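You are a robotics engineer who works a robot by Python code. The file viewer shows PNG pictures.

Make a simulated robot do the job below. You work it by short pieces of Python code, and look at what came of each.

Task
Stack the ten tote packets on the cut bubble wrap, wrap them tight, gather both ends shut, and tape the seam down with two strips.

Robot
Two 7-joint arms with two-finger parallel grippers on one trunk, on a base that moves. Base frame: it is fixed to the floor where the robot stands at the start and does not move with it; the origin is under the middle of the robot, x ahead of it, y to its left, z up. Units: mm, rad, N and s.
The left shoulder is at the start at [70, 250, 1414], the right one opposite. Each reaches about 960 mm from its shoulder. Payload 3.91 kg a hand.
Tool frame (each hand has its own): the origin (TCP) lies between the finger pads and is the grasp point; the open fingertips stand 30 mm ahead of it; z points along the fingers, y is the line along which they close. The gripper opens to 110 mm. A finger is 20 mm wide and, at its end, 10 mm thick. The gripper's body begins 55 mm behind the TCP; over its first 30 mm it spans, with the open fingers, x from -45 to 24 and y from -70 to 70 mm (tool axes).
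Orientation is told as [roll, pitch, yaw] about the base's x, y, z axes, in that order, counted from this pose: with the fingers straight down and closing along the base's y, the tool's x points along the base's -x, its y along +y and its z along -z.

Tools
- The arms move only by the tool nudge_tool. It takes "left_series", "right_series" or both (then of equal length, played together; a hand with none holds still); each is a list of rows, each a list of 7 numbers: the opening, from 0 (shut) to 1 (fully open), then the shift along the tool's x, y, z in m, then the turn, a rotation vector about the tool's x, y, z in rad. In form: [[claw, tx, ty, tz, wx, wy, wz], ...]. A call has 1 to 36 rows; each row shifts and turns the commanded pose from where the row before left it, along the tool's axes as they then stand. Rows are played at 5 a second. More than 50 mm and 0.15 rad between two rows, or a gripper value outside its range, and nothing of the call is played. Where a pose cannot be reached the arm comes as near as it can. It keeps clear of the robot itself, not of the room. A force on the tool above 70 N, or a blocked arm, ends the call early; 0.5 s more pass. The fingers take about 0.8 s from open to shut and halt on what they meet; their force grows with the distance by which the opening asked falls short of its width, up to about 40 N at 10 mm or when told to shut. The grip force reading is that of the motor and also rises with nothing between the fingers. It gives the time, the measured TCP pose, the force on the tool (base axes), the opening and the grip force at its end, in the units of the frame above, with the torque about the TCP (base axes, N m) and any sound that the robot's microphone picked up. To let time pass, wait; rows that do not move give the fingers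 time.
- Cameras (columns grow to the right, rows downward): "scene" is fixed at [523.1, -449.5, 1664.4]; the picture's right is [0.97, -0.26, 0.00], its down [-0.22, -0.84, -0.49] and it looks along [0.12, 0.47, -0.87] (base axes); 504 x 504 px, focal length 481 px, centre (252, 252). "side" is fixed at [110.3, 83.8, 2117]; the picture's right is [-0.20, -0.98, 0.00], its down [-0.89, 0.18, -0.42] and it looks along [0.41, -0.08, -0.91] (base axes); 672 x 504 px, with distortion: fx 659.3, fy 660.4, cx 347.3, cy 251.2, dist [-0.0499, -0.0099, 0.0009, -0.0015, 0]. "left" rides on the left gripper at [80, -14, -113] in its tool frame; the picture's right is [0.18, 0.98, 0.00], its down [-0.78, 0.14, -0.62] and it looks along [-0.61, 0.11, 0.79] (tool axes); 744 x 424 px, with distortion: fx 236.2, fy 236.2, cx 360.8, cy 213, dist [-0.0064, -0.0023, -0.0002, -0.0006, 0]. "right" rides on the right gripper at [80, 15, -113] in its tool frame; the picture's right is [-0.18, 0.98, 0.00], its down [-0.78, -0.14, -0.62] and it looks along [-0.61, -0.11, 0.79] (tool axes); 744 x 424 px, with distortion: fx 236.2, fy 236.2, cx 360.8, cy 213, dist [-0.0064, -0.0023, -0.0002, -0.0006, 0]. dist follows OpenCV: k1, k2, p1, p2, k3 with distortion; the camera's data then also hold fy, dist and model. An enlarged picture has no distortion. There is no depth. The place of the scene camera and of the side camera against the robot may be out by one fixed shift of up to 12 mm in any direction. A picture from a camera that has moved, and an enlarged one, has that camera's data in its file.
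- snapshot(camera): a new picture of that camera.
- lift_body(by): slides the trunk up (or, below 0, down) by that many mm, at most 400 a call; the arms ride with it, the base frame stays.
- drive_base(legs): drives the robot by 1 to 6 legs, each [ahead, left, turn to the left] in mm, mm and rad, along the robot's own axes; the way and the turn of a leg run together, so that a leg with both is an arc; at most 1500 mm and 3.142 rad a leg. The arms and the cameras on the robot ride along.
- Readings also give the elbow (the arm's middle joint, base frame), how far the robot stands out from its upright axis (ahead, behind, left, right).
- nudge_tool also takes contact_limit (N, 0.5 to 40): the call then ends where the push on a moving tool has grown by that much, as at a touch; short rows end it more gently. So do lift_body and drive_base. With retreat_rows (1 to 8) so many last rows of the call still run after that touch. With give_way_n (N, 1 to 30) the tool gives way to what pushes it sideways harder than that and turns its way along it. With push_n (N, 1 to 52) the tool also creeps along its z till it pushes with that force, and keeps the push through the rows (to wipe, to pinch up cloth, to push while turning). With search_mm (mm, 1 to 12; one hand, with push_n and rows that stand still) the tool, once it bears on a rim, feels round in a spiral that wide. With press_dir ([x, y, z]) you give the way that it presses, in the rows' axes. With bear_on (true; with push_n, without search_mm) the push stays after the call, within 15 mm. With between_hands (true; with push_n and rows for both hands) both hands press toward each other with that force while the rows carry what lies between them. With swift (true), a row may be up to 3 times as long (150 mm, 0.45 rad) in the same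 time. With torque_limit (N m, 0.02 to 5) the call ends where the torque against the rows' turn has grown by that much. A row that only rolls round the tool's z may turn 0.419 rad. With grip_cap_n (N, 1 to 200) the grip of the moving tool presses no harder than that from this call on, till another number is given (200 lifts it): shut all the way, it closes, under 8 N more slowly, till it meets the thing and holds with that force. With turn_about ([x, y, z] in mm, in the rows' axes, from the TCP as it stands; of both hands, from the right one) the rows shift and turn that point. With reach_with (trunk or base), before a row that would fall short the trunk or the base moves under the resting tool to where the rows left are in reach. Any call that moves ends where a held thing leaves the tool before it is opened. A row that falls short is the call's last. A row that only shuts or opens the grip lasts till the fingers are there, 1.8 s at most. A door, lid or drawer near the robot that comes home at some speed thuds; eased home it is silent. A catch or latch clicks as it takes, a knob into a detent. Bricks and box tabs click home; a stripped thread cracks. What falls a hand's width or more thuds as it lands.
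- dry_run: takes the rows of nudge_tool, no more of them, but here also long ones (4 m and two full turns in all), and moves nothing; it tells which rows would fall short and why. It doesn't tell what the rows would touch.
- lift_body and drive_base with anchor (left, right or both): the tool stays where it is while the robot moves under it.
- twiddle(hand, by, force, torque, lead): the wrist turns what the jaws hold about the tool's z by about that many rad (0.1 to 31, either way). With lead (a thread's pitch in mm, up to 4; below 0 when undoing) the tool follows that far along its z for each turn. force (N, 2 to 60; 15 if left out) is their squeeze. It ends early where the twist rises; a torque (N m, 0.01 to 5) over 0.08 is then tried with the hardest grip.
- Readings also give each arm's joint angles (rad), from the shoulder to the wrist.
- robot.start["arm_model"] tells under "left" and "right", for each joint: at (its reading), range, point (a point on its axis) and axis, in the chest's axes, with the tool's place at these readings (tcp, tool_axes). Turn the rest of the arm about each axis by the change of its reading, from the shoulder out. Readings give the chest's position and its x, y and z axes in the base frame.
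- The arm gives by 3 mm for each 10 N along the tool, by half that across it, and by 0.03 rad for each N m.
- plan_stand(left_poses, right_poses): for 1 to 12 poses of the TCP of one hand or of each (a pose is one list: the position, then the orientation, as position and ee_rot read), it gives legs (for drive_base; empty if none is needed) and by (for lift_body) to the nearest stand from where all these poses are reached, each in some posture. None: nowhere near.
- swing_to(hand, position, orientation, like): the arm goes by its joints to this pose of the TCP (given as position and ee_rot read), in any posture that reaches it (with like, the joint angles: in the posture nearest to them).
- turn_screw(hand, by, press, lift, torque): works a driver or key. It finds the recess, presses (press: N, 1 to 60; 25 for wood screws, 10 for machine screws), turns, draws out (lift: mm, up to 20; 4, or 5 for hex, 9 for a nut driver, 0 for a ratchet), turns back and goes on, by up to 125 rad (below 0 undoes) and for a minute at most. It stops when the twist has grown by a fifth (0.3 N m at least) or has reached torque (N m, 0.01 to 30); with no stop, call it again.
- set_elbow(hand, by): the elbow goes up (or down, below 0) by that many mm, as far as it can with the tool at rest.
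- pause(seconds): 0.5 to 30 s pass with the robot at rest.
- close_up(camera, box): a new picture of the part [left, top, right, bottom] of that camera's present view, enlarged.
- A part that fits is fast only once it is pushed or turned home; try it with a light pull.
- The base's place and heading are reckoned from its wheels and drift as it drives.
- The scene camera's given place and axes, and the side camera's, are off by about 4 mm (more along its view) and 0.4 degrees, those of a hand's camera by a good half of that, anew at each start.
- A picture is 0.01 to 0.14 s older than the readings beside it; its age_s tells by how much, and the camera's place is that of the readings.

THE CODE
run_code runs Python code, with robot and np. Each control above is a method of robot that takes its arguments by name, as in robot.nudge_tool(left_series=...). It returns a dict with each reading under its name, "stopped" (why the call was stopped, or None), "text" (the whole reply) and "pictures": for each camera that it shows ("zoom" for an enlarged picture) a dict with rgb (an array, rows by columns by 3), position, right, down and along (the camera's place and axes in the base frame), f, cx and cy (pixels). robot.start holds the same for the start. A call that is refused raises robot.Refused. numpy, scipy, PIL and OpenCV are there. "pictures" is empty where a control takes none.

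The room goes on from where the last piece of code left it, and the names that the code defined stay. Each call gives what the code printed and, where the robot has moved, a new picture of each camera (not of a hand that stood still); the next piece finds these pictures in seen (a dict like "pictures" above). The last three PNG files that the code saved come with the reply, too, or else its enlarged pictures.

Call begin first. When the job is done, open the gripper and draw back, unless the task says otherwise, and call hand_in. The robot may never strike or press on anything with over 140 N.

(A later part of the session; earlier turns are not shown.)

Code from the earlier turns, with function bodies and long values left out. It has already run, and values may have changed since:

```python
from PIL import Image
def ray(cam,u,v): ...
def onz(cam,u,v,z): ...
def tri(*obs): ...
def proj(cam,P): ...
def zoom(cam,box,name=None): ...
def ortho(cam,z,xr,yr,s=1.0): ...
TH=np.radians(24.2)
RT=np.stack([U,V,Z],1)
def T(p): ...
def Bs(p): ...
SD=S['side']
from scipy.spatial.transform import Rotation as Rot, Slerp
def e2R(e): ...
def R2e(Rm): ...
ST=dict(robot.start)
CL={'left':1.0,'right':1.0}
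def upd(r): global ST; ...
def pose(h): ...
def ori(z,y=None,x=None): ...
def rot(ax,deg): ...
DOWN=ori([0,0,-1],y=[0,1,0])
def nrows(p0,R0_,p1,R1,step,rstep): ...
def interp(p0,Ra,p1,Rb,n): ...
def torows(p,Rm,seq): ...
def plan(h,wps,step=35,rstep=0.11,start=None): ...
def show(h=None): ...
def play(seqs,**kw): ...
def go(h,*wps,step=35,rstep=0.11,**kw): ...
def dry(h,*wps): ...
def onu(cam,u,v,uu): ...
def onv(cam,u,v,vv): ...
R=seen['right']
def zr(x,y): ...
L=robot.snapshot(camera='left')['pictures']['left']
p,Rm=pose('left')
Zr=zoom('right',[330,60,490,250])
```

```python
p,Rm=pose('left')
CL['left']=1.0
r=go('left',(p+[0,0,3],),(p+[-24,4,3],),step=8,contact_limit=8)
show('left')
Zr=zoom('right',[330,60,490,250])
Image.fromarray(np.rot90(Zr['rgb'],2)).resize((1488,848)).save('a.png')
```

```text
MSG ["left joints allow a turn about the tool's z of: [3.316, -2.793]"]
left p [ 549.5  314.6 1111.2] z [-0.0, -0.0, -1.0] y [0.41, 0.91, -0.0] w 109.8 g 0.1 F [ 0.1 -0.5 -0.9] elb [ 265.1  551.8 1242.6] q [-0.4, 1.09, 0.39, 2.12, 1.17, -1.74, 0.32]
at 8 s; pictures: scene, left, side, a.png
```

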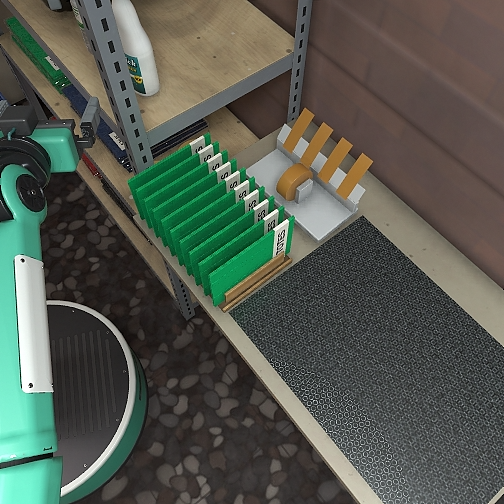

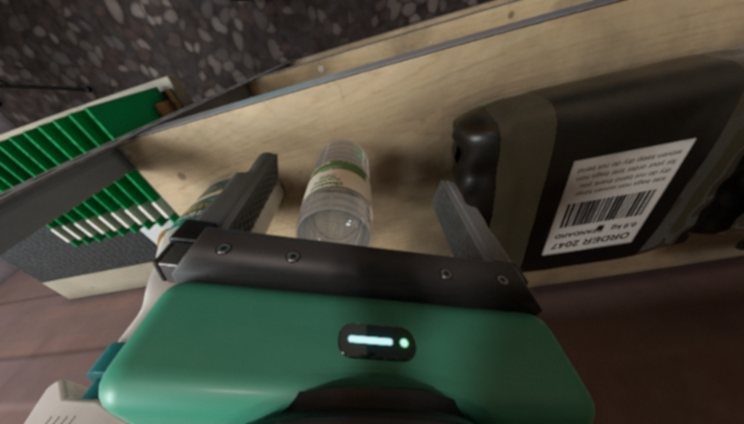

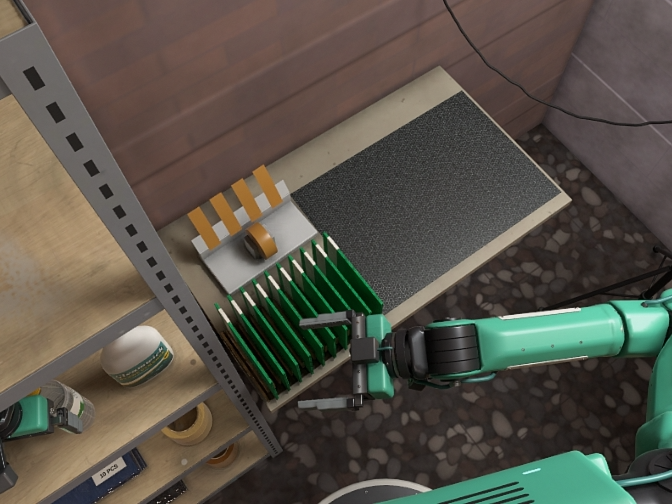

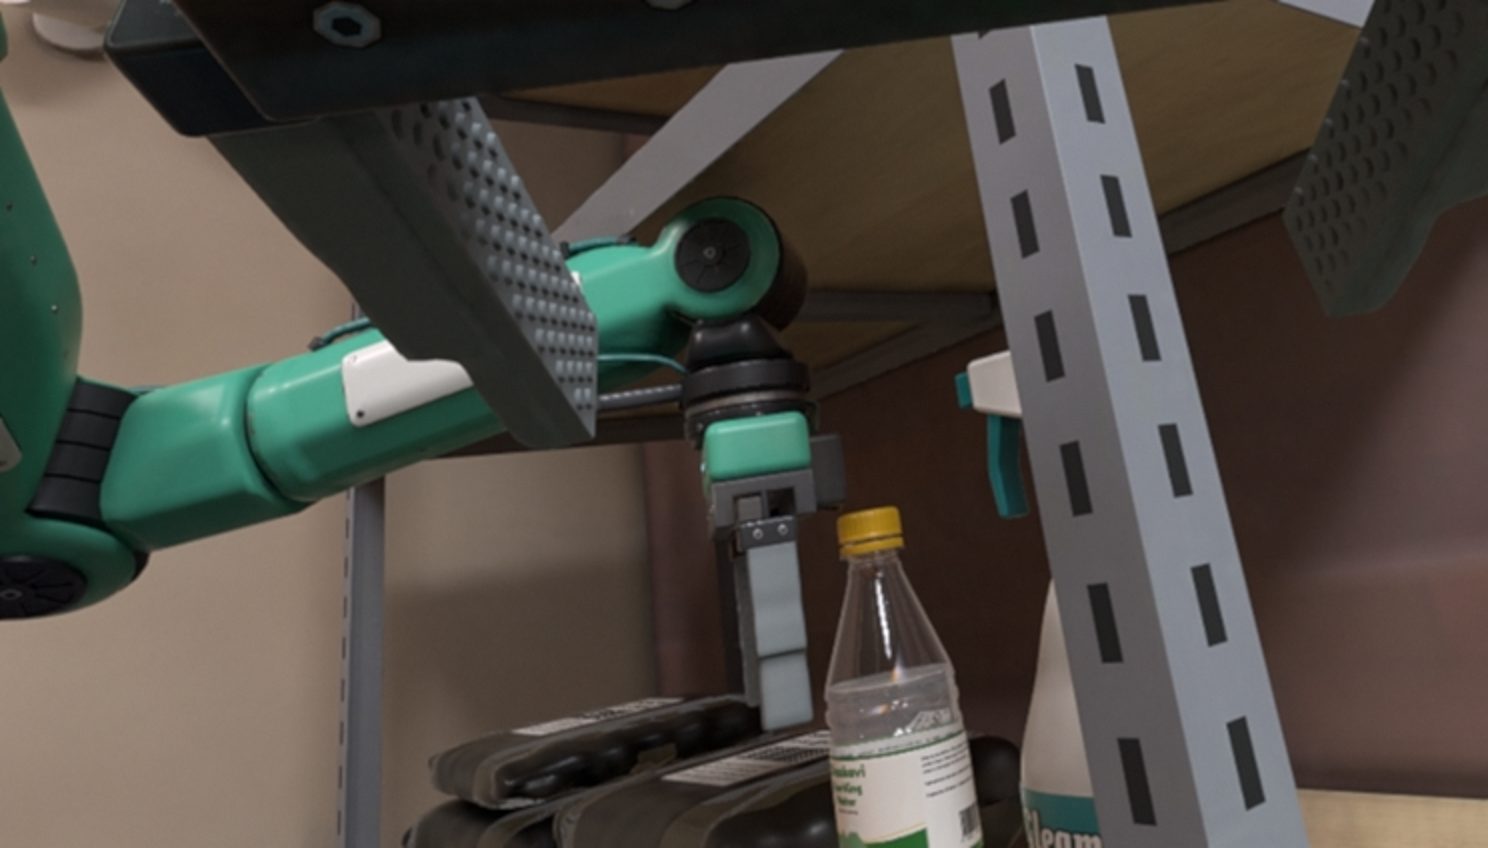

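```python
p,Rm=pose('left')
r=go('left',(p+[-9,2,0],),(p+[-16,0,-14],None,0.8),(p+[-24,-4,-30],None,0.5),step=8,contact_limit=6)
show('left')
if not r['stopped']:
    p,Rm=pose('left')
    r=go('left',([440,310,1070],),step=10,contact_limit=6)
    show('left')
```

```text
MSG ["left joints allow a turn about the tool's z of: [3.491, -2.793]", 'the left forearm leant on something, up to 14 N']
left p [ 526.7  310.4 1080.5] z [-0.0, -0.0, -1.0] y [0.41, 0.91, -0.0] w 55.2 g 0.1 F [0.9 0.5 0.4] elb [ 240.9  548.5 1234.4] q [-0.47, 1.03, 0.38, 2.16, 1.09, -1.71, 0.32]
MSG ["left joints allow a turn about the tool's z of: [3.491, -2.793]"]
left p [ 439.   310.2 1071. ] z [0.0, 0.0, -1.0] y [0.41, 0.91, 0.0] w 55.2 g 0.0 F [ 0.6 -0.4 -0.6] elb [ 155.9  546.  1217.5] q [-0.72, 0.87, 0.54, 2.37, 1.0, -1.72, 0.32]
at 15 s; pictures: scene, left, side
```

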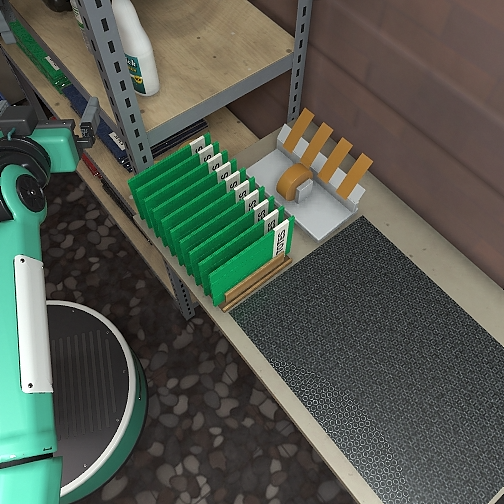

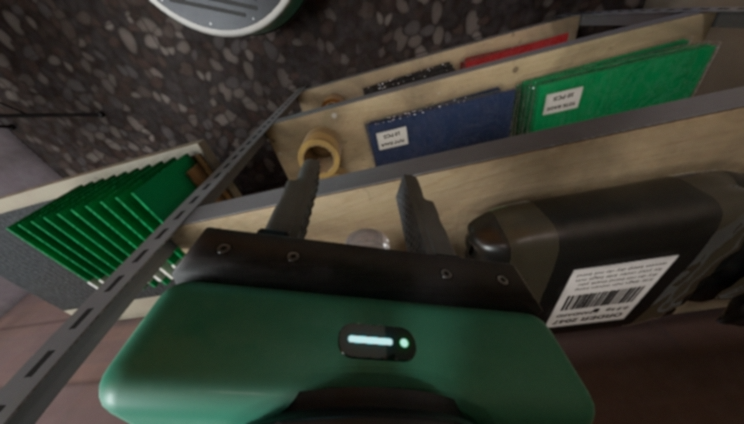

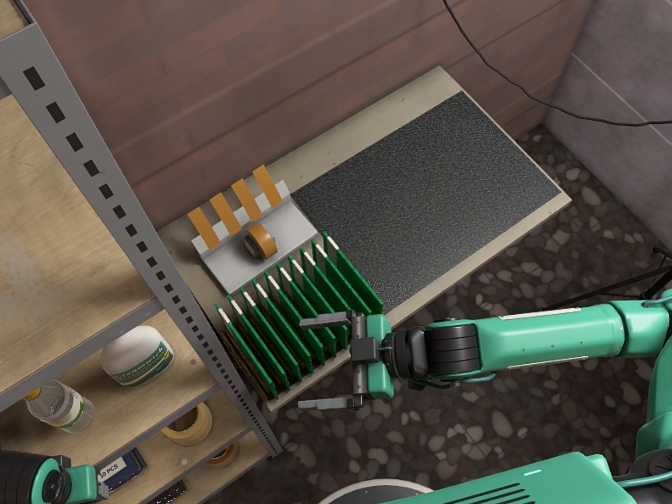

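```python
r=go('right',([330,-250,1150],ori([0.2,0.1,-0.95],x=[-0.9,0.4,0])))
r=upd(robot.drive_base(legs=[[0,0,float(TH)],[0,-470,0]]))
print(r['text']);show()
```

```text
MSG ["right joints allow a turn about the tool's z of: [4.887, -1.396]"]
t: 26.6
left_position: [209.5, 196.0, 1071.8]
left_ee_rot: [0.001, 0.001, 0.433]
left_force: [0.1, -0.4, -0.3]
left_moment: [0.01, -0.01, 0.01]
left_width: 55.2
left_grip_force: 0.1
left_joint angles: [-0.723, 0.871, 0.538, 2.365, 0.998, -1.721, 0.325]
left_elbow: [-155.8, 138.4, 1215.3]
right_position: [561.6, -255.9, 1150.8]
right_ee_rot: [0.184, -0.144, 0.413]
right_force: [0.1, 0.2, 0.4]
right_moment: [0.01, -0.01, 0.01]
right_width: 110.1
right_grip_force: 0.1
right_joint angles: [0.85, 0.634, -1.075, 2.347, -2.115, 1.765, -1.689]
right_elbow: [648.8, -630.5, 1202.0]
trunk travel left (down, up): [-850.0, 90.0]
robot x, y, heading: [155.7, -340.3, 0.434]
stands out: [440.0, 290.0, 647.0, 553.0]
chest position: [156.7, -336.7, 1414.4]
chest axes: [[0.9078, 0.4193, -0.0019], [-0.4193, 0.9078, -0.0009], [0.0014, 0.0016, 1.0]]
stops so far: 1
stopped in leg 2: the robot was blocked (the scanner: something stands in the base's way); the commanded pose is now the measured one
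left p [ 271.4   92.9 1071.8] z [-0.0, 0.0, -1.0] y [-0.01, 1.0, 0.0] w 55.2 g 0.1 F [-0.1 -0.4 -0.3] elb [ -85.4  190.1 1215.3] q [-0.72, 0.87, 0.54, 2.37, 1.0, -1.72, 0.32]
right p [ 407.3 -463.6 1150.8] z [0.14, 0.18, -0.97] y [-0.02, 0.98, 0.18] w 110.1 g 0.1 F [0.2 0.1 0.4] elb [ 333.3 -841.  1202. ] q [0.85, 0.63, -1.08, 2.35, -2.12, 1.76, -1.69]
at 27 s; pictures: scene, right, left, side
```

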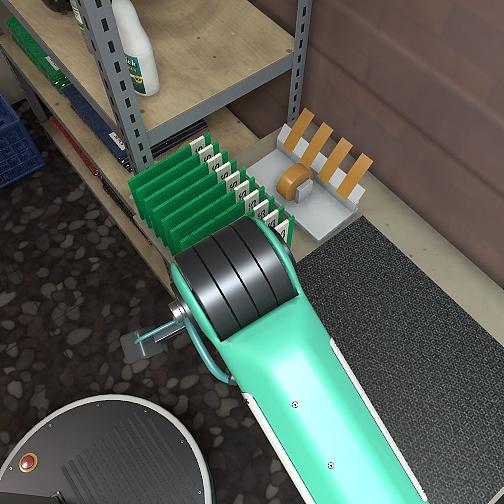

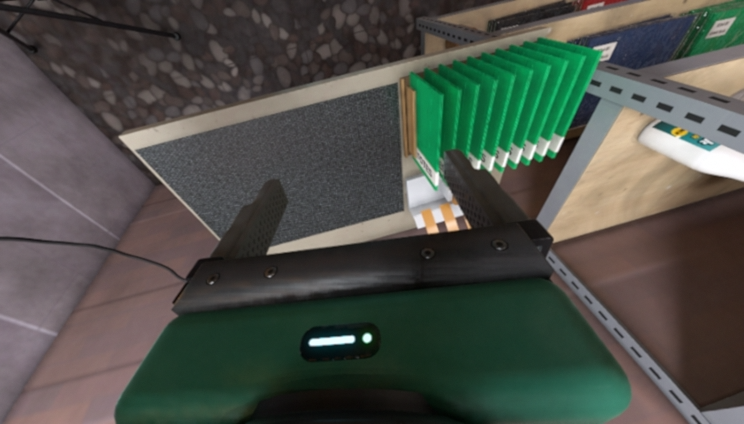

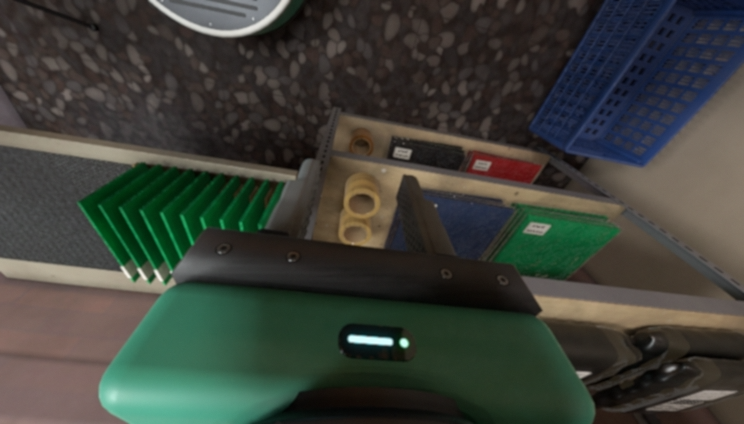

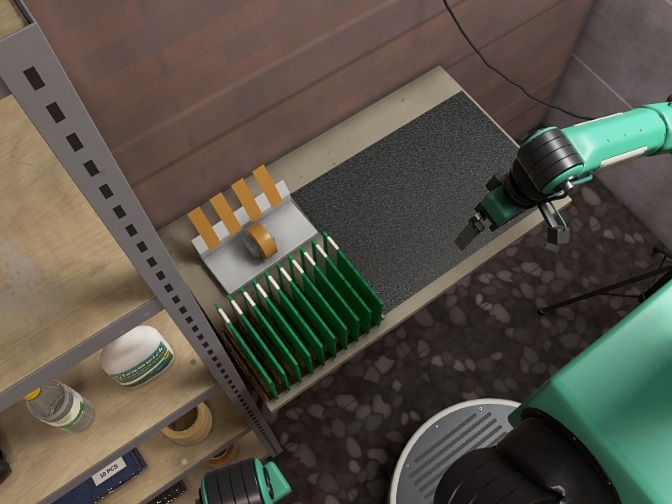

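```python
Rv=ori([-0.5,-0.1,-0.85],x=[-0.5,0.85,0])
dry('right',([380,-700,1100],Rv))
r=go('right',([380,-700,1100],Rv));show('right')
```

```text
every row is in reach
MSG ["right joints allow a turn about the tool's z of: [4.014, -1.92]", 'stops so far: 1']
right p [ 378.9 -699.5 1099.7] z [-0.5, -0.1, -0.86] y [0.75, 0.45, -0.49] w 110.1 g 0.2 F [ 0.5  0.6 -0.4] elb [ 245.6 -966.5 1304.1] q [0.94, 1.1, -1.25, 2.06, -1.56, 1.87, -1.08]
at 30 s; pictures: scene, right, side
```

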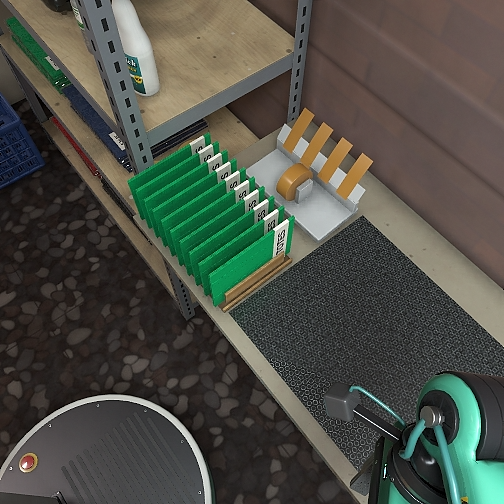

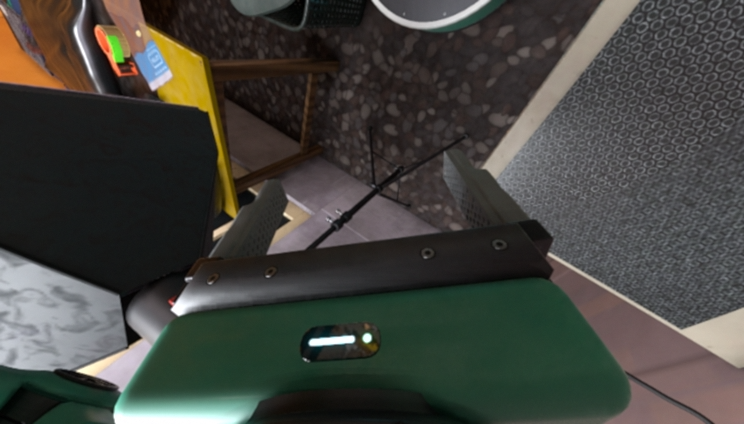

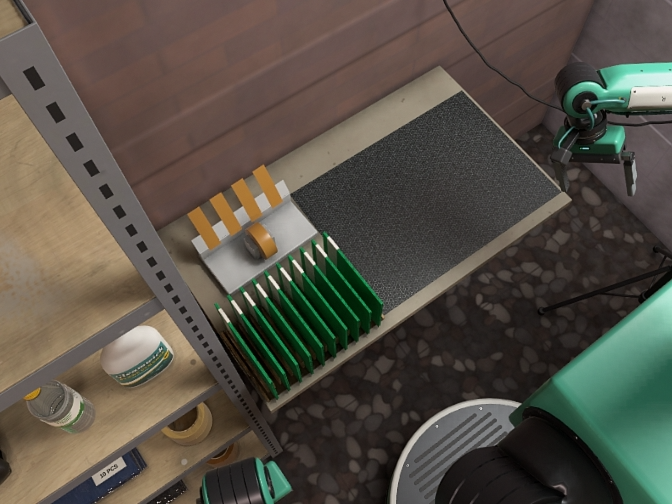

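```python
R1=seen['right']
print('cam',T(R1['position']))
for n,(u,v) in dict(lamp=(150,305),c1=(208,110),c2=(216,150),c3=(125,292),c4=(130,345),c5=(0,245),c6=(0,85),pole=(305,250)).items():
    o,d=ray(R1,u,v);print(n,np.round(T(d),2).tolist(),onv(R1,u,v,-1181))
print('bin',T(onz(R1,360,25,0)),T(onz(R1,305,25,0)),'base',T(onz(R1,430,30,200)),'leg',T(onz(R1,338,65,0)))
Rv=ori([-0.45,-0.45,-0.75],x=[-0.2,0.85,-0.4])
dry('right',([400,-500,1080],Rv))
```

```text
cam [ 412.6 -611.7 1202.4]
lamp [-0.53, -0.85, -0.05] [   57.3 -1181.   1171.4]
c1 [-0.78, -0.43, -0.47] [ -619.9 -1181.    582.2]
c2 [-0.72, -0.54, -0.44] [ -343.2 -1181.    741.5]
c3 [-0.59, -0.81, -0.02] [   -1.9 -1181.   1185.2]
c4 [-0.48, -0.88, 0.04] [  104.6 -1181.   1229.8]
c5 [-0.76, -0.64, 0.08] [ -263.8 -1181.   1277.2]
c6 [-0.93, -0.37, -0.09] [-1025.6 -1181.   1063.4]
pole [-0.32, -0.81, -0.5] [  189.8 -1181.    852.4]
bin [-304.4 -735.8    0. ] [-626.9 -830.7    0. ] base [  89.  -647.9  200. ] leg [-381.1 -932.7    0. ]
every row is in reach
at 30 s; pictures: scene, side
```

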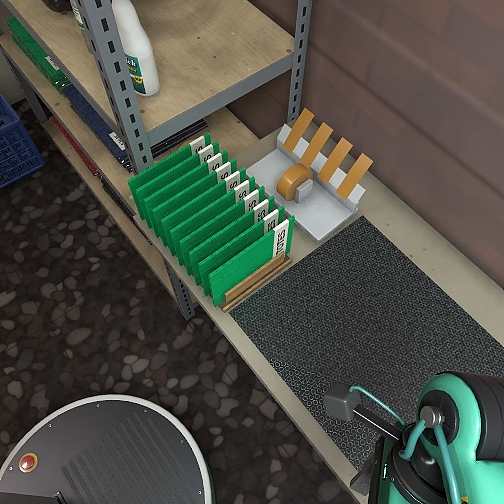

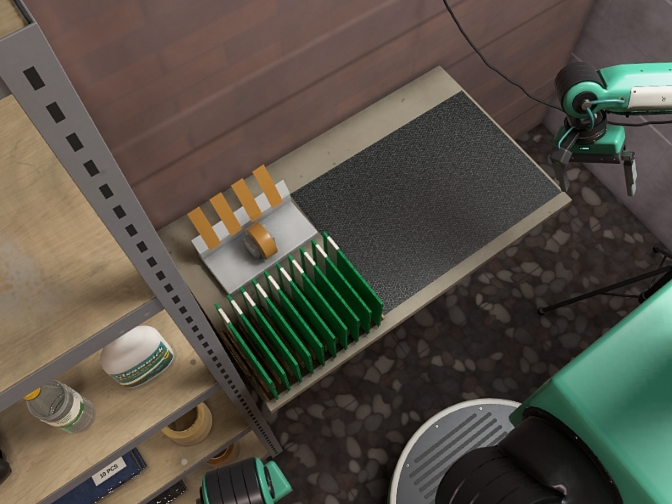

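```python
r=go('right',([520,-640,1080],));show('right')
R2=r['pictures']['right']
```

```text
MSG ["right joints allow a turn about the tool's z of: [4.189, -1.745]", 'stops so far: 1']
right p [ 520.  -638.4 1079.8] z [-0.51, -0.1, -0.86] y [0.75, 0.45, -0.49] w 110.1 g 0.0 F [ 0.  -0.2  0.3] elb [ 362.4 -881.4 1315.6] q [1.23, 0.77, -1.53, 1.6, -1.49, 1.81, -1.19]
Traceback (most recent call last):
  File "code16", line 3, in <module>
    R2=r['pictures']['right']
       ~~~~~~~~~~~~~^^^^^^^^^
KeyError: 'right'
at 32 s; pictures: scene, right, side
```

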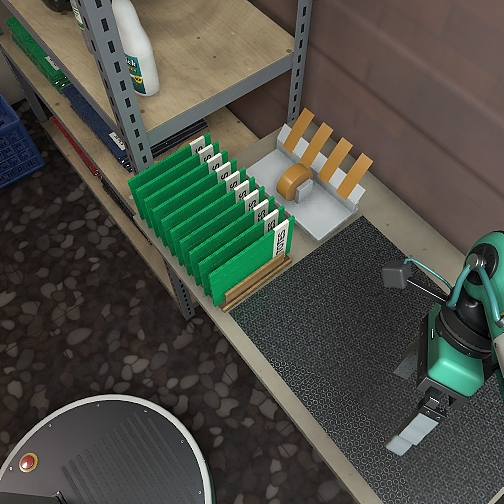

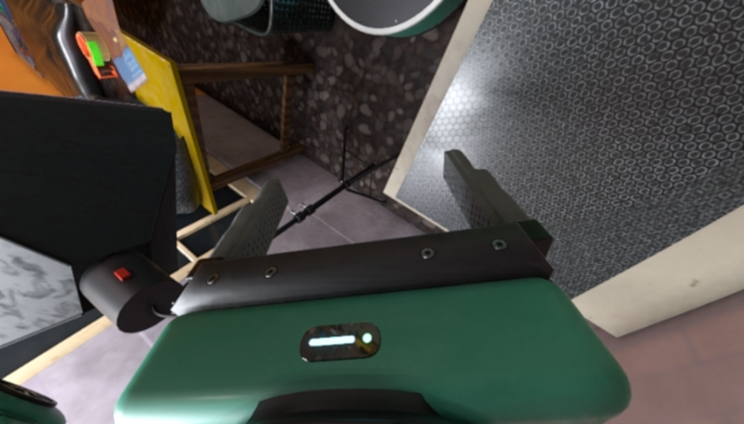

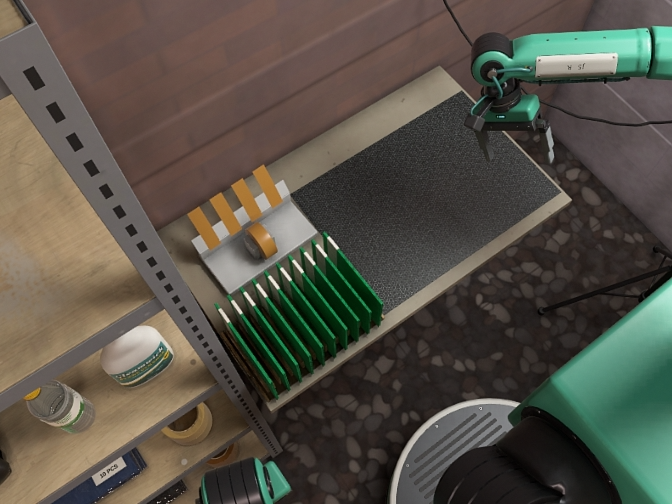

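```python
R2=seen['right']
for n,a,b in [('c1',(208,110),(169,110)),('c2',(216,150),(177,150)),('c3',(125,292),(71,265)),('c4',(130,345),(83,312)),('switch',(175,304),(122,273))]:
    p,e=tri((R1,*a),(R2,*b));print(n,T(p),e)
for n,cam,px in [('e1',R1,(0,85)),('e2',R2,(0,93)),('e3',R1,(0,245)),('e4',R2,(0,236))]:
    o,d=ray(cam,*px);print(n,T(o),np.round(T(d),2).tolist())
print('table corner',T(onz(R2,385,192,760)),T(onz(R2,619,335,760)),'sheet',T(onz(R2,397,197,760)))
```

```text
c1 [-143.3 -917.6  868.5] [0.5, 0.5]
c2 [ -76.  -984.9  904.4] [4.3, 4.3]
c3 [ 147.  -977.3 1192.7] [1.4, 1.4]
c4 [  155.5 -1087.   1225.1] [0.2, 0.2]
switch [  189.2 -1003.1  1158.1] [2.9, 2.9]
e1 [ 412.6 -611.7 1202.4] [-0.93, -0.37, -0.09]
e2 [ 554.  -550.1 1182.5] [-0.92, -0.38, -0.08]
e3 [ 412.6 -611.7 1202.4] [-0.76, -0.64, 0.08]
e4 [ 554.  -550.1 1182.5] [-0.77, -0.63, 0.07]
table corner [ 456.8 -851.1  760. ] [ 950.  -844.8  760. ] sheet [ 485.8 -845.5  760. ]
at 32 s; pictures: none, as the robot has not moved
```

```python
_play=play
def play(seqs,**kw):
    n=max(len(s) for s in seqs.values())
    rows={}
    for h,s in seqs.items():
        s=s+[s[-1]]*(n-len(s)); rows[h]=torows(*pose(h),s)
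    for i in range(0,n,36):
        r=upd(robot.nudge_tool(**{h+'_series':rw[i:i+36] for h,rw in rows.items()},**kw))
        for h in rows: CL[h]=rows[h][i:i+36][-1][0]
        extra=[l for l in r['text'].split('\n') if not any(l.startswith(k) for k in ('t:','left_','right_','trunk','robot x','stands','chest','at ','stops so','left joints allow','right joints allow'))]
        if extra: print('MSG',extra)
        if r['stopped']: break
    return r
def snap(c): return robot.snapshot(camera=c)['pictures'][c]
r=go('right',([600,-640,1080],DOWN));show('right')
Rv=ori([0.0,-0.95,-0.25],x=[1,0,0])
Rv=ori([-0.55,-0.75,-0.35],x=[0,0,-1])
dry('left',([350,-150,1100],DOWN),([450,-300,1200],DOWN@rot([0,0,1],0)))
dry('left',([350,-150,1100],DOWN),([420,-330,1250],ori([-0.2,-0.85,-0.45],x=[-0.3,0,-1])))
```

```text
right p [ 601.7 -640.8 1078.6] z [-0.0, -0.0, -1.0] y [0.0, 1.0, -0.0] w 110.1 g 0.1 F [ 0.4 -0.9 -0.6] elb [ 346.1 -902.9 1331.9] q [1.27, 0.84, -1.52, 1.68, -1.79, 1.42, -2.28]
every row is in reach
every row is in reach
at 35 s; pictures: scene, right, side
```

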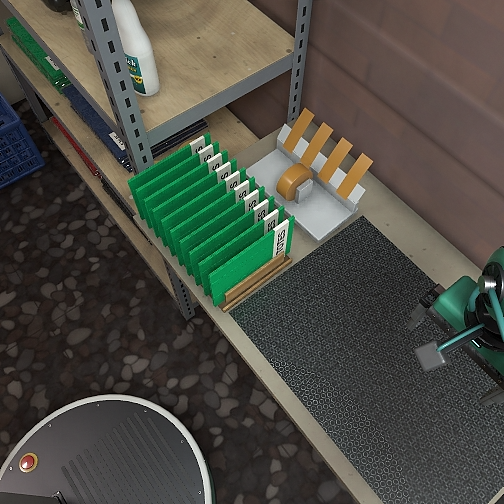

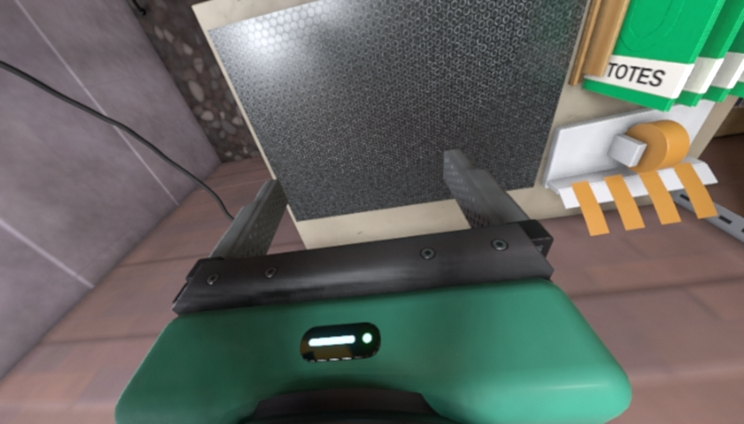

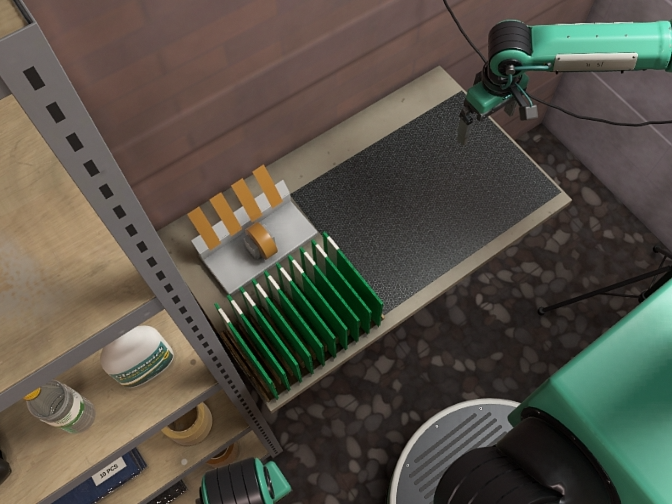

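```python
R3=seen['right'];SD=robot.start['pictures']['side']
sp=np.array([(445,0),(470,45),(500,78),(550,106),(610,121),(672,123)],float)
sp=np.concatenate([np.linspace(sp[i],sp[i+1],30) for i in range(5)])
for px in [(0,62),(60,95),(120,125),(180,170),(232,217)]:
    best=min((tri((R3,*px),(SD,*s)) for s in sp),key=lambda t:t[1][0]);print(px,T(best[0]),best[1])
r=go('left',([350,-150,1100],DOWN),([420,-330,1250],ori([-0.2,-0.85,-0.45],x=[-0.3,0,-1])));show()
```

```text
(0, 62) [ 486.2 -908.9  979.4] [0.7, 0.7]
(60, 95) [ 515.1 -934.9  935.1] [0.1, 0.1]
(120, 125) [ 564.6 -995.2  842.7] [0.1, 0.1]
(180, 170) [ 601.8 -835.9  969.1] [0.4, 0.4]
(232, 217) [ 676.6 -821.5  959.5] [0.5, 0.5]
left p [ 419.9 -331.8 1248.8] z [-0.2, -0.87, -0.46] y [0.95, -0.07, -0.29] w 55.2 g 0.0 F [-0.8 -0.2  0.3] elb [ 276.4  106.  1158.1] q [0.64, 0.63, -0.68, 2.18, 1.74, -1.23, -0.34]
right p [ 601.2 -642.2 1079.6] z [0.0, -0.0, -1.0] y [0.0, 1.0, -0.0] w 110.1 g 0.0 F [-0.5  0.   0. ] elb [ 343.5 -904.3 1330.9] q [1.27, 0.85, -1.52, 1.69, -1.8, 1.42, -2.27]
at 41 s; pictures: scene, left, side
```

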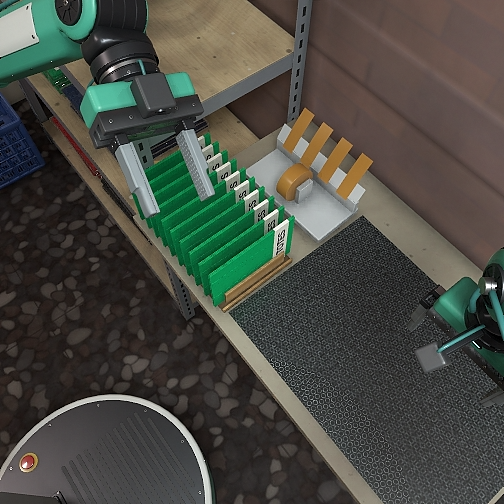

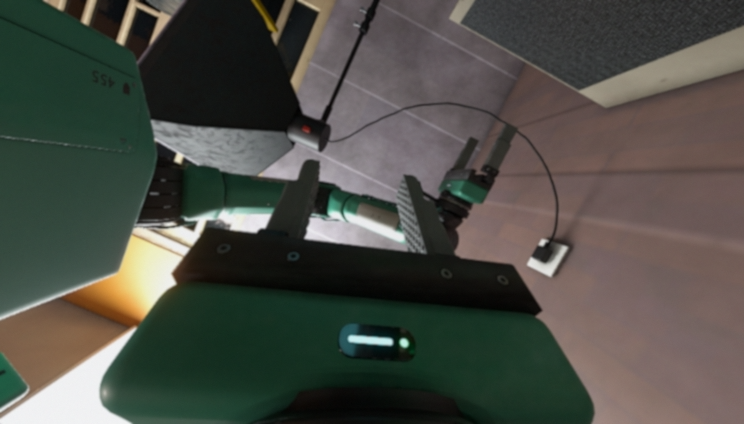

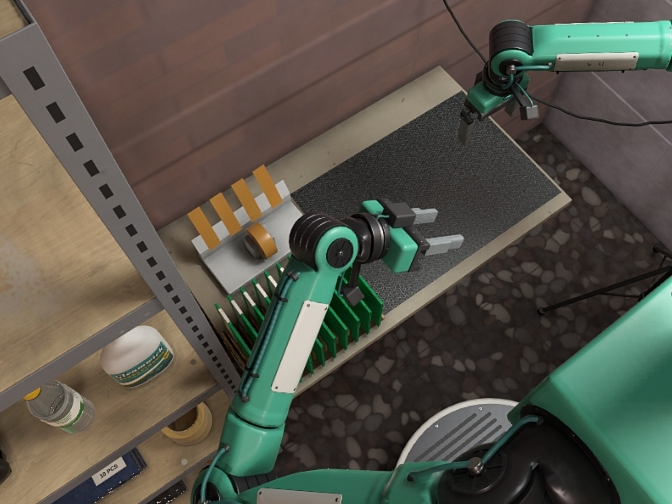

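```python
L1=seen['left']
sp=np.array([(445,0),(470,45),(500,78),(550,106),(610,121),(672,123)],float)
sp=np.concatenate([np.linspace(sp[i],sp[i+1],30) for i in range(5)])
rp=np.array([(0,62),(60,95),(120,125),(180,170),(232,217)],float)
rp=np.concatenate([np.linspace(rp[i],rp[i+1],30) for i in range(4)])
for px in [(380,120),(410,106),(440,102),(470,108),(500,119),(530,143),(550,178),(557,215)]:
    best=min((tri((L1,*px),(SD,*s)) for s in sp),key=lambda t:t[1][0])
    b2=min((tri((L1,*px),(R3,*s)) for s in rp),key=lambda t:t[1][0])
    print(px,T(best[0]),best[1],T(b2[0]),b2[1])
print('socket',onu(L1,548,257,950))
print('switch',T(tri((L1,306,129),(R2,122,273))[0]),'c3',T(tri((L1,287,131),(R2,71,265))[0]))
print('lamp end',onv(L1,329,130,-1030), 'cam',T(L1['position']))
z=zoom('left',[110,0,390,240]);Image.fromarray(np.rot90(z['rgb'],2)).save('a.png')
```

```text
(380, 120) [ 399.3 -951.1 1039.6] [0.1, 0.1] [ 450.  -810.  1065.2] [49.5, 49.5]
(410, 106) [ 465.1 -965.9  956.7] [0.2, 0.2] [ 472.7 -941.9  960. ] [10.5, 10.5]
(440, 102) [ 539.2 -935.   917.5] [0.3, 0.3] [ 538.  -930.9  919.4] [0.3, 0.3]
(470, 108) [ 613.1 -876.4  919.3] [0.8, 0.8] [ 616.8 -891.9  912. ] [0.1, 0.1]
(500, 119) [ 692.5 -852.6  918.3] [0.8, 0.8] [ 698.5 -865.4  912.1] [0.4, 0.4]
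(530, 143) [ 780.2 -816.7  952.3] [0.1, 0.1] [ 733.5 -824.4  946. ] [45.9, 45.9]
(550, 178) [ 861.2 -794.6 1014.1] [0.4, 0.4] [ 562.2 -474.2 1211.2] [80.9, 80.9]
(557, 215) [ 875.9 -744.1 1101.4] [8.0, 8.0] [ 567.9 -446.6 1240.7] [75.0, 75.0]
socket [ 950.  -773.4 1198.1]
switch [ 193.5 -997.  1157.5] c3 [ 147.3 -977.6 1193.8]
lamp end [  256.2 -1030.   1125.1] cam [ 411.9 -191.8 1237.2]
at 41 s; pictures: a.png
```

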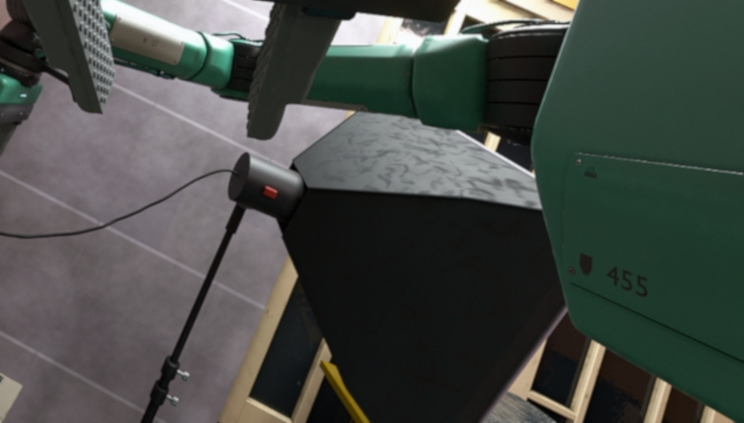

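```python
r=go('left',([380,-200,1150],DOWN))
r=go('right',([560,-600,1180],DOWN))
r=upd(robot.drive_base(legs=[[60,5,-0.011]]));print(r['stopped'],T(list(r['robot x, y, heading'][:2])+[0]),r['robot x, y, heading'])
r=upd(robot.lift_body(by=-80));print(r['stopped'],r['chest position']);show()
FR=ori([1,0,0],x=[0,0,1])
print(FR)
PLa=rot([0,1,0],22)@FR@rot([0,0,1],90);PLb=rot([0,1,0],22)@FR@rot([0,0,1],-90)
print(PLa,PLb)
mid=ori([1,0,-1],x=[0,1,0]);mid2=ori([1,0,-1],x=[0,-1,0])
dry('left',([420,-200,1000],mid),([400,-286,850],FR),([460,-286,850],),([460,-26,850],),([460,-400,930],),([560,-579,830],PLa))
dry('left',([420,-200,1000],mid2),([400,-286,850],FR),([460,-286,850],),([460,-26,850],),([460,-400,930],),([560,-579,830],PLb))
```

```text
None [  61.5 -367.3    0. ] [206.7, -309.8, 0.422]
None [212.9, -307.3, 1336.9]
left p [ 445.2 -200.1 1071.4] z [0.01, 0.0, -1.0] y [0.01, 1.0, 0.0] w 55.2 g 0.0 F [-0.4  0.1  0.4] elb [ 381.1  157.1 1182.6] q [0.98, 0.8, -1.19, 2.38, 1.24, -1.81, 1.44]
right p [ 617.  -603.8 1102. ] z [-0.0, 0.0, -1.0] y [0.01, 1.0, 0.0] w 110.1 g 0.1 F [-0.3 -0.3  1.2] elb [ 403.  -909.2 1289.5] q [1.39, 0.86, -1.45, 1.89, -1.69, 1.59, -2.11]
[[ 0.  0.  1.]
 [ 0. -1.  0.]
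 [ 1.  0.  0.]]
[[ 0.  -0.4  0.9]
 [-1.  -0.   0. ]
 [ 0.  -0.9 -0.4]] [[ 0.   0.4  0.9]
 [ 1.  -0.   0. ]
 [ 0.   0.9 -0.4]]
left hand would fall short: row 1, 2 (row 1: joint 4 at its end (1 is at the shoulder); short by 31.0 mm and 0.733 rad; the last pose is in reach with the trunk moved by -150.0 mm; with reach_with the robot looks for a place from which the rows are in reach)
left hand would fall short: row 1, 2, 5, 6 (row 1: joint 4 at its end (1 is at the shoulder); short by 48.0 mm and 1.1 rad; another posture of the arm reaches the last pose; with reach_with the robot looks for a place from which the rows are in reach)
at 49 s; pictures: scene, right, left, side
```

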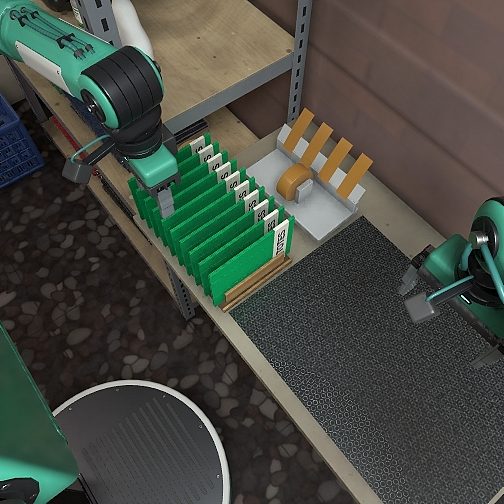

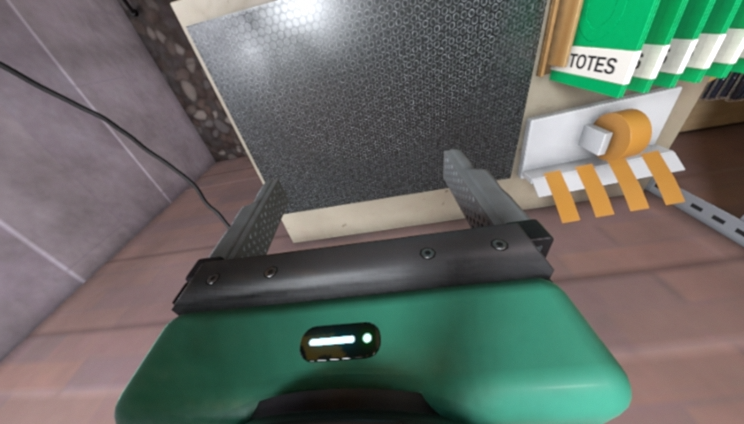

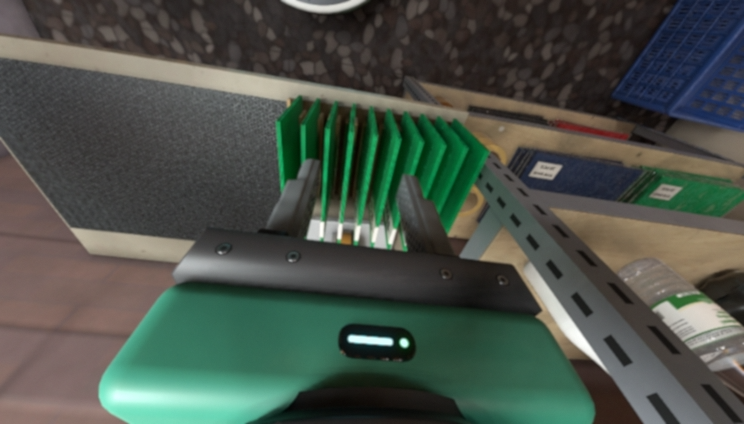

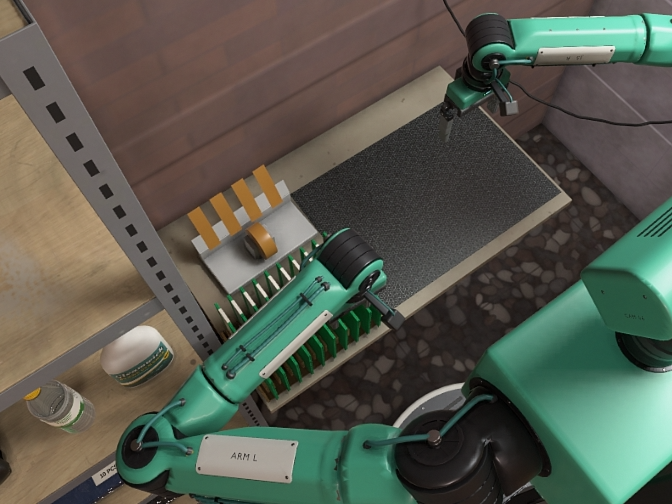

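```python
from scipy.optimize import least_squares
AM=robot.start['arm_model']
def chest():
    return T(ST['chest position']), RT.T@np.array(ST['chest axes']).T
def fk(h,q,ch=None):
    m=AM[h];Rr=np.eye(3);t=np.zeros(3);pts=[]
    for i in range(7):
        a=np.array(m['axis'][i]);a=a/np.linalg.norm(a);p=np.array(m['point'][i])
        pts.append(Rr@p+t)
        Ri=Rot.from_rotvec(a*(q[i]-m['at'][i])).as_matrix()
        t=Rr@(p-Ri@p)+t;Rr=Rr@Ri
    cp,cR=ch if ch is not None else chest()
    return cp+cR@(Rr@np.array(m['tcp'])+t), cR@Rr@np.array(m['tool_axes']).T, [cp+cR@p for p in pts]
for h in ('left','right'):
    p,Rm,pts=fk(h,ST[h+'_joint angles']);print(p,pose(h)[0],np.abs(Rm-pose(h)[1]).max().round(3),pts[1],pts[3],T(ST[h+'_elbow']),pts[5])
def ik(h,p,Rm,q0,ch=None,w=2.0,elb=None):
    rg=np.array(AM[h]['range']);q0=np.clip(q0,rg[:,0]+0.03,rg[:,1]-0.03)
    def f(q):
        a,b,pts=fk(h,q,ch)
        e=[a-p,300*Rot.from_matrix(b@Rm.T).as_rotvec(),w*(q-q0)*0.3]
        if elb is not None: e.append(0.01*(pts[3]-elb))
        return np.concatenate(e)
    s=least_squares(f,q0,bounds=(rg[:,0]+0.02,rg[:,1]-0.02),max_nfev=60)
    a,b,pts=fk(h,s.x,ch)
    return s.x,np.linalg.norm(s.fun[:6]),pts
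rng=np.random.default_rng(0)
def sols(h,p,Rm,n=14,ch=None):
    rg=np.array(AM[h]['range']);out=[]
    for i in range(n):
        q,e,pts=ik(h,np.array(p,float),Rm,rg[:,0]+rng.random(7)*(rg[:,1]-rg[:,0]),ch)
        if e<2: out.append((q,pts))
    for q,pts in sorted(out,key=lambda o:o[0][2]): print('   ',np.round(q,2).tolist(),'elb',pts[3],'wr',pts[5])
    return out
for nm,p,Rm in [('pick1',[470,-286,850],FR),('pick10',[470,-26,850],FR),('plA',[560,-579,830],PLa),('plB',[560,-579,830],PLb)]:
    print(nm);sols('left',p,Rm,10)
```

```text
[ 442.1 -200.4 1074. ] [ 445.2 -200.1 1071.4] 0.005 [ 135.6 -118.9 1337.4] [ 382.4  155.8 1182.5] [ 381.1  157.1 1182.6] [ 440.1 -201.  1264. ]
[ 614.8 -604.1 1103. ] [ 617.  -603.8 1102. ] 0.002 [ 133.9 -618.9 1336.9] [ 405.  -909.7 1288.4] [ 403.  -909.2 1289.5] [ 615.  -604.5 1293. ]
pick1
    [-0.04, 0.43, -1.13, 1.71, -1.55, -1.15, -1.28] elb [127.7  31.3 966.3] wr [ 280.  -286.   850.1]
    [-0.55, -0.23, -0.22, 1.71, 0.18, 0.4, 2.67] elb [ -52.6 -214.3  997.1] wr [ 280.  -285.9  850. ]
    [-0.58, -0.37, -0.09, 1.71, 2.84, -0.41, -0.09] elb [ -51.3 -265.5 1015. ] wr [ 280. -286.  850.]
pick10
    [0.68, 0.97, -2.1, 1.78, 1.94, 1.59, 2.43] elb [ 280.4  200.3 1143.6] wr [280.  -25.9 850. ]
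    [0.18, 1.02, -1.43, 1.78, -1.41, -1.31, -0.78] elb [ 180.3  211.9 1116.2] wr [280.  -26.  850.1]
    [-0.38, 0.81, -0.62, 1.78, 1.41, 0.88, 2.36] elb [  47.   163.3 1067.4] wr [280.  -25.9 850. ]
    [-0.49, 0.66, -0.39, 1.78, -1.91, -0.7, -0.72] elb [   1.5  120.6 1045.8] wr [280.  -26.  850.1]
    [-0.57, 0.24, 0.03, 1.78, -2.84, -0.37, -0.06] elb [ -58.6  -22.7 1000.7] wr [280.  -26.  850.1]
    [2.95, 2.21, 2.23, 1.78, 1.56, 1.06, 2.34] elb [  99.9  193.  1088.7] wr [280.  -25.9 850. ]
    [2.95, 2.21, 2.23, 1.78, 1.56, 1.06, 2.34] elb [  99.9  193.  1088.7] wr [280.  -25.9 850. ]
plA
    [0.51, -0.22, -1.55, 1.08, -0.7, -1.36, -2.98] elb [ 323.6 -227.2 1000.8] wr [ 383.9 -579.1  901.3]
    [0.51, -0.22, -1.55, 1.08, -0.7, -1.36, -2.98] elb [ 323.6 -227.2 1000.8] wr [ 383.9 -579.1  901.3]
    [0.07, -0.38, -0.87, 1.08, 1.76, 0.94, -0.1] elb [ 174.6 -281.8  973.7] wr [ 383.8 -579.   901.2]
plB
    [0.51, -0.22, -1.55, 1.08, 2.44, 1.36, -2.98] elb [ 323.4 -227.1 1000.6] wr [ 383.8 -578.9  901.1]
    [0.33, -0.25, -1.29, 1.08, -0.96, -1.22, 0.03] elb [ 264.7 -236.3  976.9] wr [ 383.8 -579.   901.2]
    [0.26, -0.27, -1.18, 1.08, -1.07, -1.15, -0.02] elb [ 241.4 -244.3  972.1] wr [ 383.8 -579.   901.2]
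at 49 s; pictures: none, as the robot has not moved
```

```python
ph=np.radians(35)
PKu=ori([np.cos(ph),0,-np.sin(ph)],x=[0,0,1]);PKd=ori([np.cos(ph),0,-np.sin(ph)],x=[0,0,-1])
def track(h,wps,q=None,verbose=True):
    q=np.array(ST[h+'_joint angles'] if q is None else q);p,Rm,_=fk(h,q)
    for w in wps:
        p1=np.array(w[0],float);R1=w[1] if len(w)>1 and w[1] is not None else Rm
        em=0
        for a,b in interp(p,Rm,p1,R1,nrows(p,Rm,p1,R1,40,0.15)):
            q,e,pts=ik(h,a,b,q);em=max(em,e)
        p,Rm=p1,R1
        if verbose: print('  ',p1,'err %.1f'%em,np.round(q,2).tolist(),'elb',pts[3],'wr',pts[5])
    return q
for PK in (PKd,):
    PL=rot([0,1,0],24)@rot([1,0,0],-90)@PK
    w=[([445,-250,980],DOWN),([440,-286,900],PK),([472,-286,865],),([472,-330,930],),([500,-480,930],rot([1,0,0],-90)@PK),([585,-550,840],PL),([500,-500,900],),([420,-200,900],PK),([420,-26,890],),([472,-26,865],)]
    track('left',w);dry('left',*w[:8])
    print('up variant');sols('left',[472,-286,865],PKu,8);sols('left',[585,-550,840],rot([0,1,0],24)@rot([1,0,0],-90)@PKu,8)
```

```text
[ 445. -250.  980.] err 0.0 [0.86, 0.67, -1.34, 2.23, 1.0, -1.71, 1.46] elb [ 386.3  113.5 1128.8] wr [ 445.  -250.1 1170. ]
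   [ 440. -286.  900.] err 0.0 [0.66, 0.56, -1.82, 2.17, -0.42, -1.68, 1.76] elb [ 347.8   75.6 1059. ] wr [ 284.4 -286.1 1009. ]
   [ 472. -286.  865.] err 0.0 [0.68, 0.55, -1.81, 2.04, -0.4, -1.57, 1.8] elb [ 352.2   72.5 1060.2] wr [ 316.4 -286.1  974. ]
   [ 472. -330.  930.] err 0.0 [0.72, 0.45, -1.75, 2.13, -0.32, -1.73, 1.69] elb [ 377.3   35.  1057.6] wr [ 316.4 -330.1 1039. ]
   [ 500. -480.  930.] err 0.1 [-0.18, 0.05, -0.76, 1.76, -1.5, -0.15, 2.98] elb [  77.7 -113.9  941.2] wr [ 344.3 -371.1  930.2]
   [ 585. -550.  840.] err 0.0 [0.23, 0.0, -1.01, 1.37, -0.67, -0.42, 2.76] elb [ 238.  -135.8  950.6] wr [ 442.8 -441.   903.4]
   [ 500. -500.  900.] err 0.0 [0.12, 0.19, -1.09, 1.79, -0.59, -0.63, 2.66] elb [190.3 -61.  944.9] wr [ 357.8 -391.   963.4]
   [ 420. -200.  900.] err 0.0 [0.29, 0.83, -1.47, 2.27, -0.61, -1.43, 1.6] elb [ 219.3  163.3 1065.9] wr [ 264.4 -200.1 1009. ]
   [420. -26. 890.] err 0.0 [0.26, 1.3, -1.46, 2.24, -0.7, -1.04, 1.94] elb [ 172.1  260.6 1214.9] wr [264.4 -26.1 999. ]
   [472. -26. 865.] err 0.0 [0.34, 1.21, -1.43, 2.11, -0.61, -0.96, 1.9] elb [ 191.9  248.8 1189.1] wr [316.4 -26.1 974. ]
every row is in reach
up variant
    [1.15, 0.3, -2.36, 2.04, -0.07, -1.69, -0.82] elb [ 482.3  -15.5 1165.6] wr [ 316.4 -285.9  974.1]
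    [0.83, 0.51, -1.98, 2.04, -0.32, -1.62, -1.21] elb [ 394.3   58.  1088. ] wr [ 316.4 -286.   974.1]
    [0.51, 0.57, -1.62, 2.04, 2.66, 1.5, 1.66] elb [ 304.8   79.7 1033.6] wr [ 316.3 -285.9  974. ]
    [0.4, 0.57, -1.5, 2.04, -0.52, -1.45, -1.57] elb [ 273.1   79.5 1017.8] wr [ 316.4 -285.9  974.1]
    [0.45, 0.09, -1.33, 1.37, -0.73, -0.59, 0.02] elb [ 314.1 -101.9  979.3] wr [ 442.8 -441.   903.3]
    [0.34, 0.06, -1.18, 1.37, 2.42, 0.51, 2.98] elb [ 276.5 -115.1  962.6] wr [ 442.8 -441.   903.2]
    [0.28, 0.03, -1.09, 1.37, 2.44, 0.46, 2.87] elb [ 255.5 -125.5  955.3] wr [ 442.8 -441.   903.2]
    [0.04, -0.17, -0.69, 1.37, 2.84, 0.28, 2.02] elb [ 165.1 -199.4  946.2] wr [ 442.8 -441.   903.2]
    [-0.08, -0.35, -0.45, 1.37, 0.24, -0.28, -1.95] elb [ 123.8 -262.3  963.7] wr [ 442.8 -440.9  903.2]
    [-0.09, -0.37, -0.42, 1.37, -2.84, 0.28, 1.11] elb [ 120.4 -269.6  966.7] wr [ 442.8 -441.   903.3]
    [-0.09, -0.38, -0.4, 1.37, -2.81, 0.29, 1.05] elb [ 118.2 -274.7  968.9] wr [ 442.8 -441.   903.3]
at 49 s; pictures: scene, side
```

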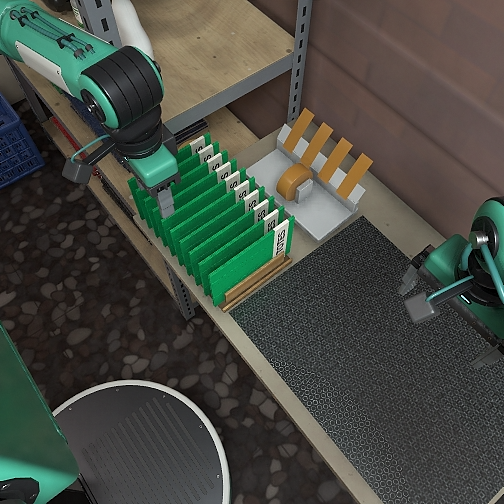

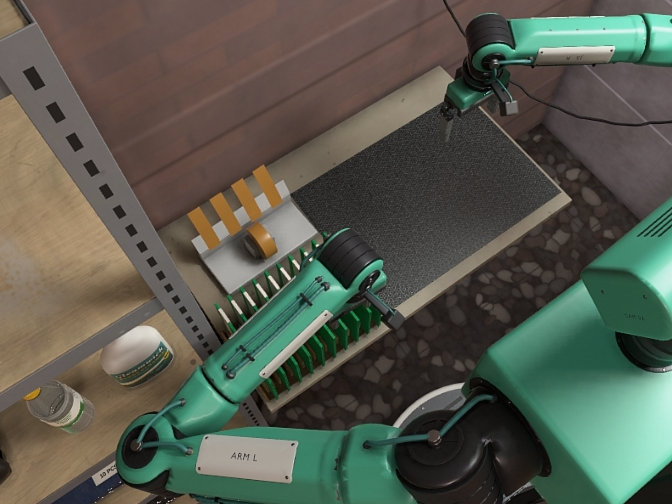

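```python
La=snap('left')
w=[([440,-270,1040],DOWN),]
for s in (1,-1):
    print(s);track('left',[([440,-270,1040],DOWN@rot([0,0,1],s*90)),([440,-270,1020],DOWN@rot([0,0,1],s*179.9)),([420,-286,930],PKu)])
```

```text
1
   [ 440. -270. 1040.] err 0.0 [1.11, 0.63, -1.44, 2.29, 1.19, -1.7, 0.04] elb [ 437.5   98.3 1189. ] wr [ 440. -270. 1230.]
   [ 440. -270. 1020.] err 0.0 [1.25, 0.63, -1.64, 2.27, 1.2, -1.54, -1.48] elb [ 453.    99.9 1228.9] wr [ 440.1 -269.9 1210. ]
   [ 420. -286.  930.] err 0.0 [1.0, 0.41, -2.18, 2.26, -0.2, -1.89, -1.07] elb [ 444.5   25.6 1127.4] wr [ 264.4 -286.  1039.1]
-1
   [ 440. -270. 1040.] err 9.1 [0.73, 0.54, -1.05, 2.28, 1.01, -1.99, 2.98] elb [ 377.9   70.3 1080.7] wr [ 443.6 -264.1 1226.1]
   [ 440. -270. 1020.] err 96.7 [-0.19, -0.38, -0.27, 2.32, -0.51, -1.99, 2.98] elb [  82.7 -272.4  971.3] wr [ 399.1 -256.4 1163.6]
   [ 420. -286.  930.] err 41.4 [-0.77, -0.38, -0.29, 2.28, -0.33, -0.6, 2.98] elb [-107.5 -272.1 1058.5] wr [ 262.4 -267.8 1036.8]
at 49 s; pictures: none, as the robot has not moved
```

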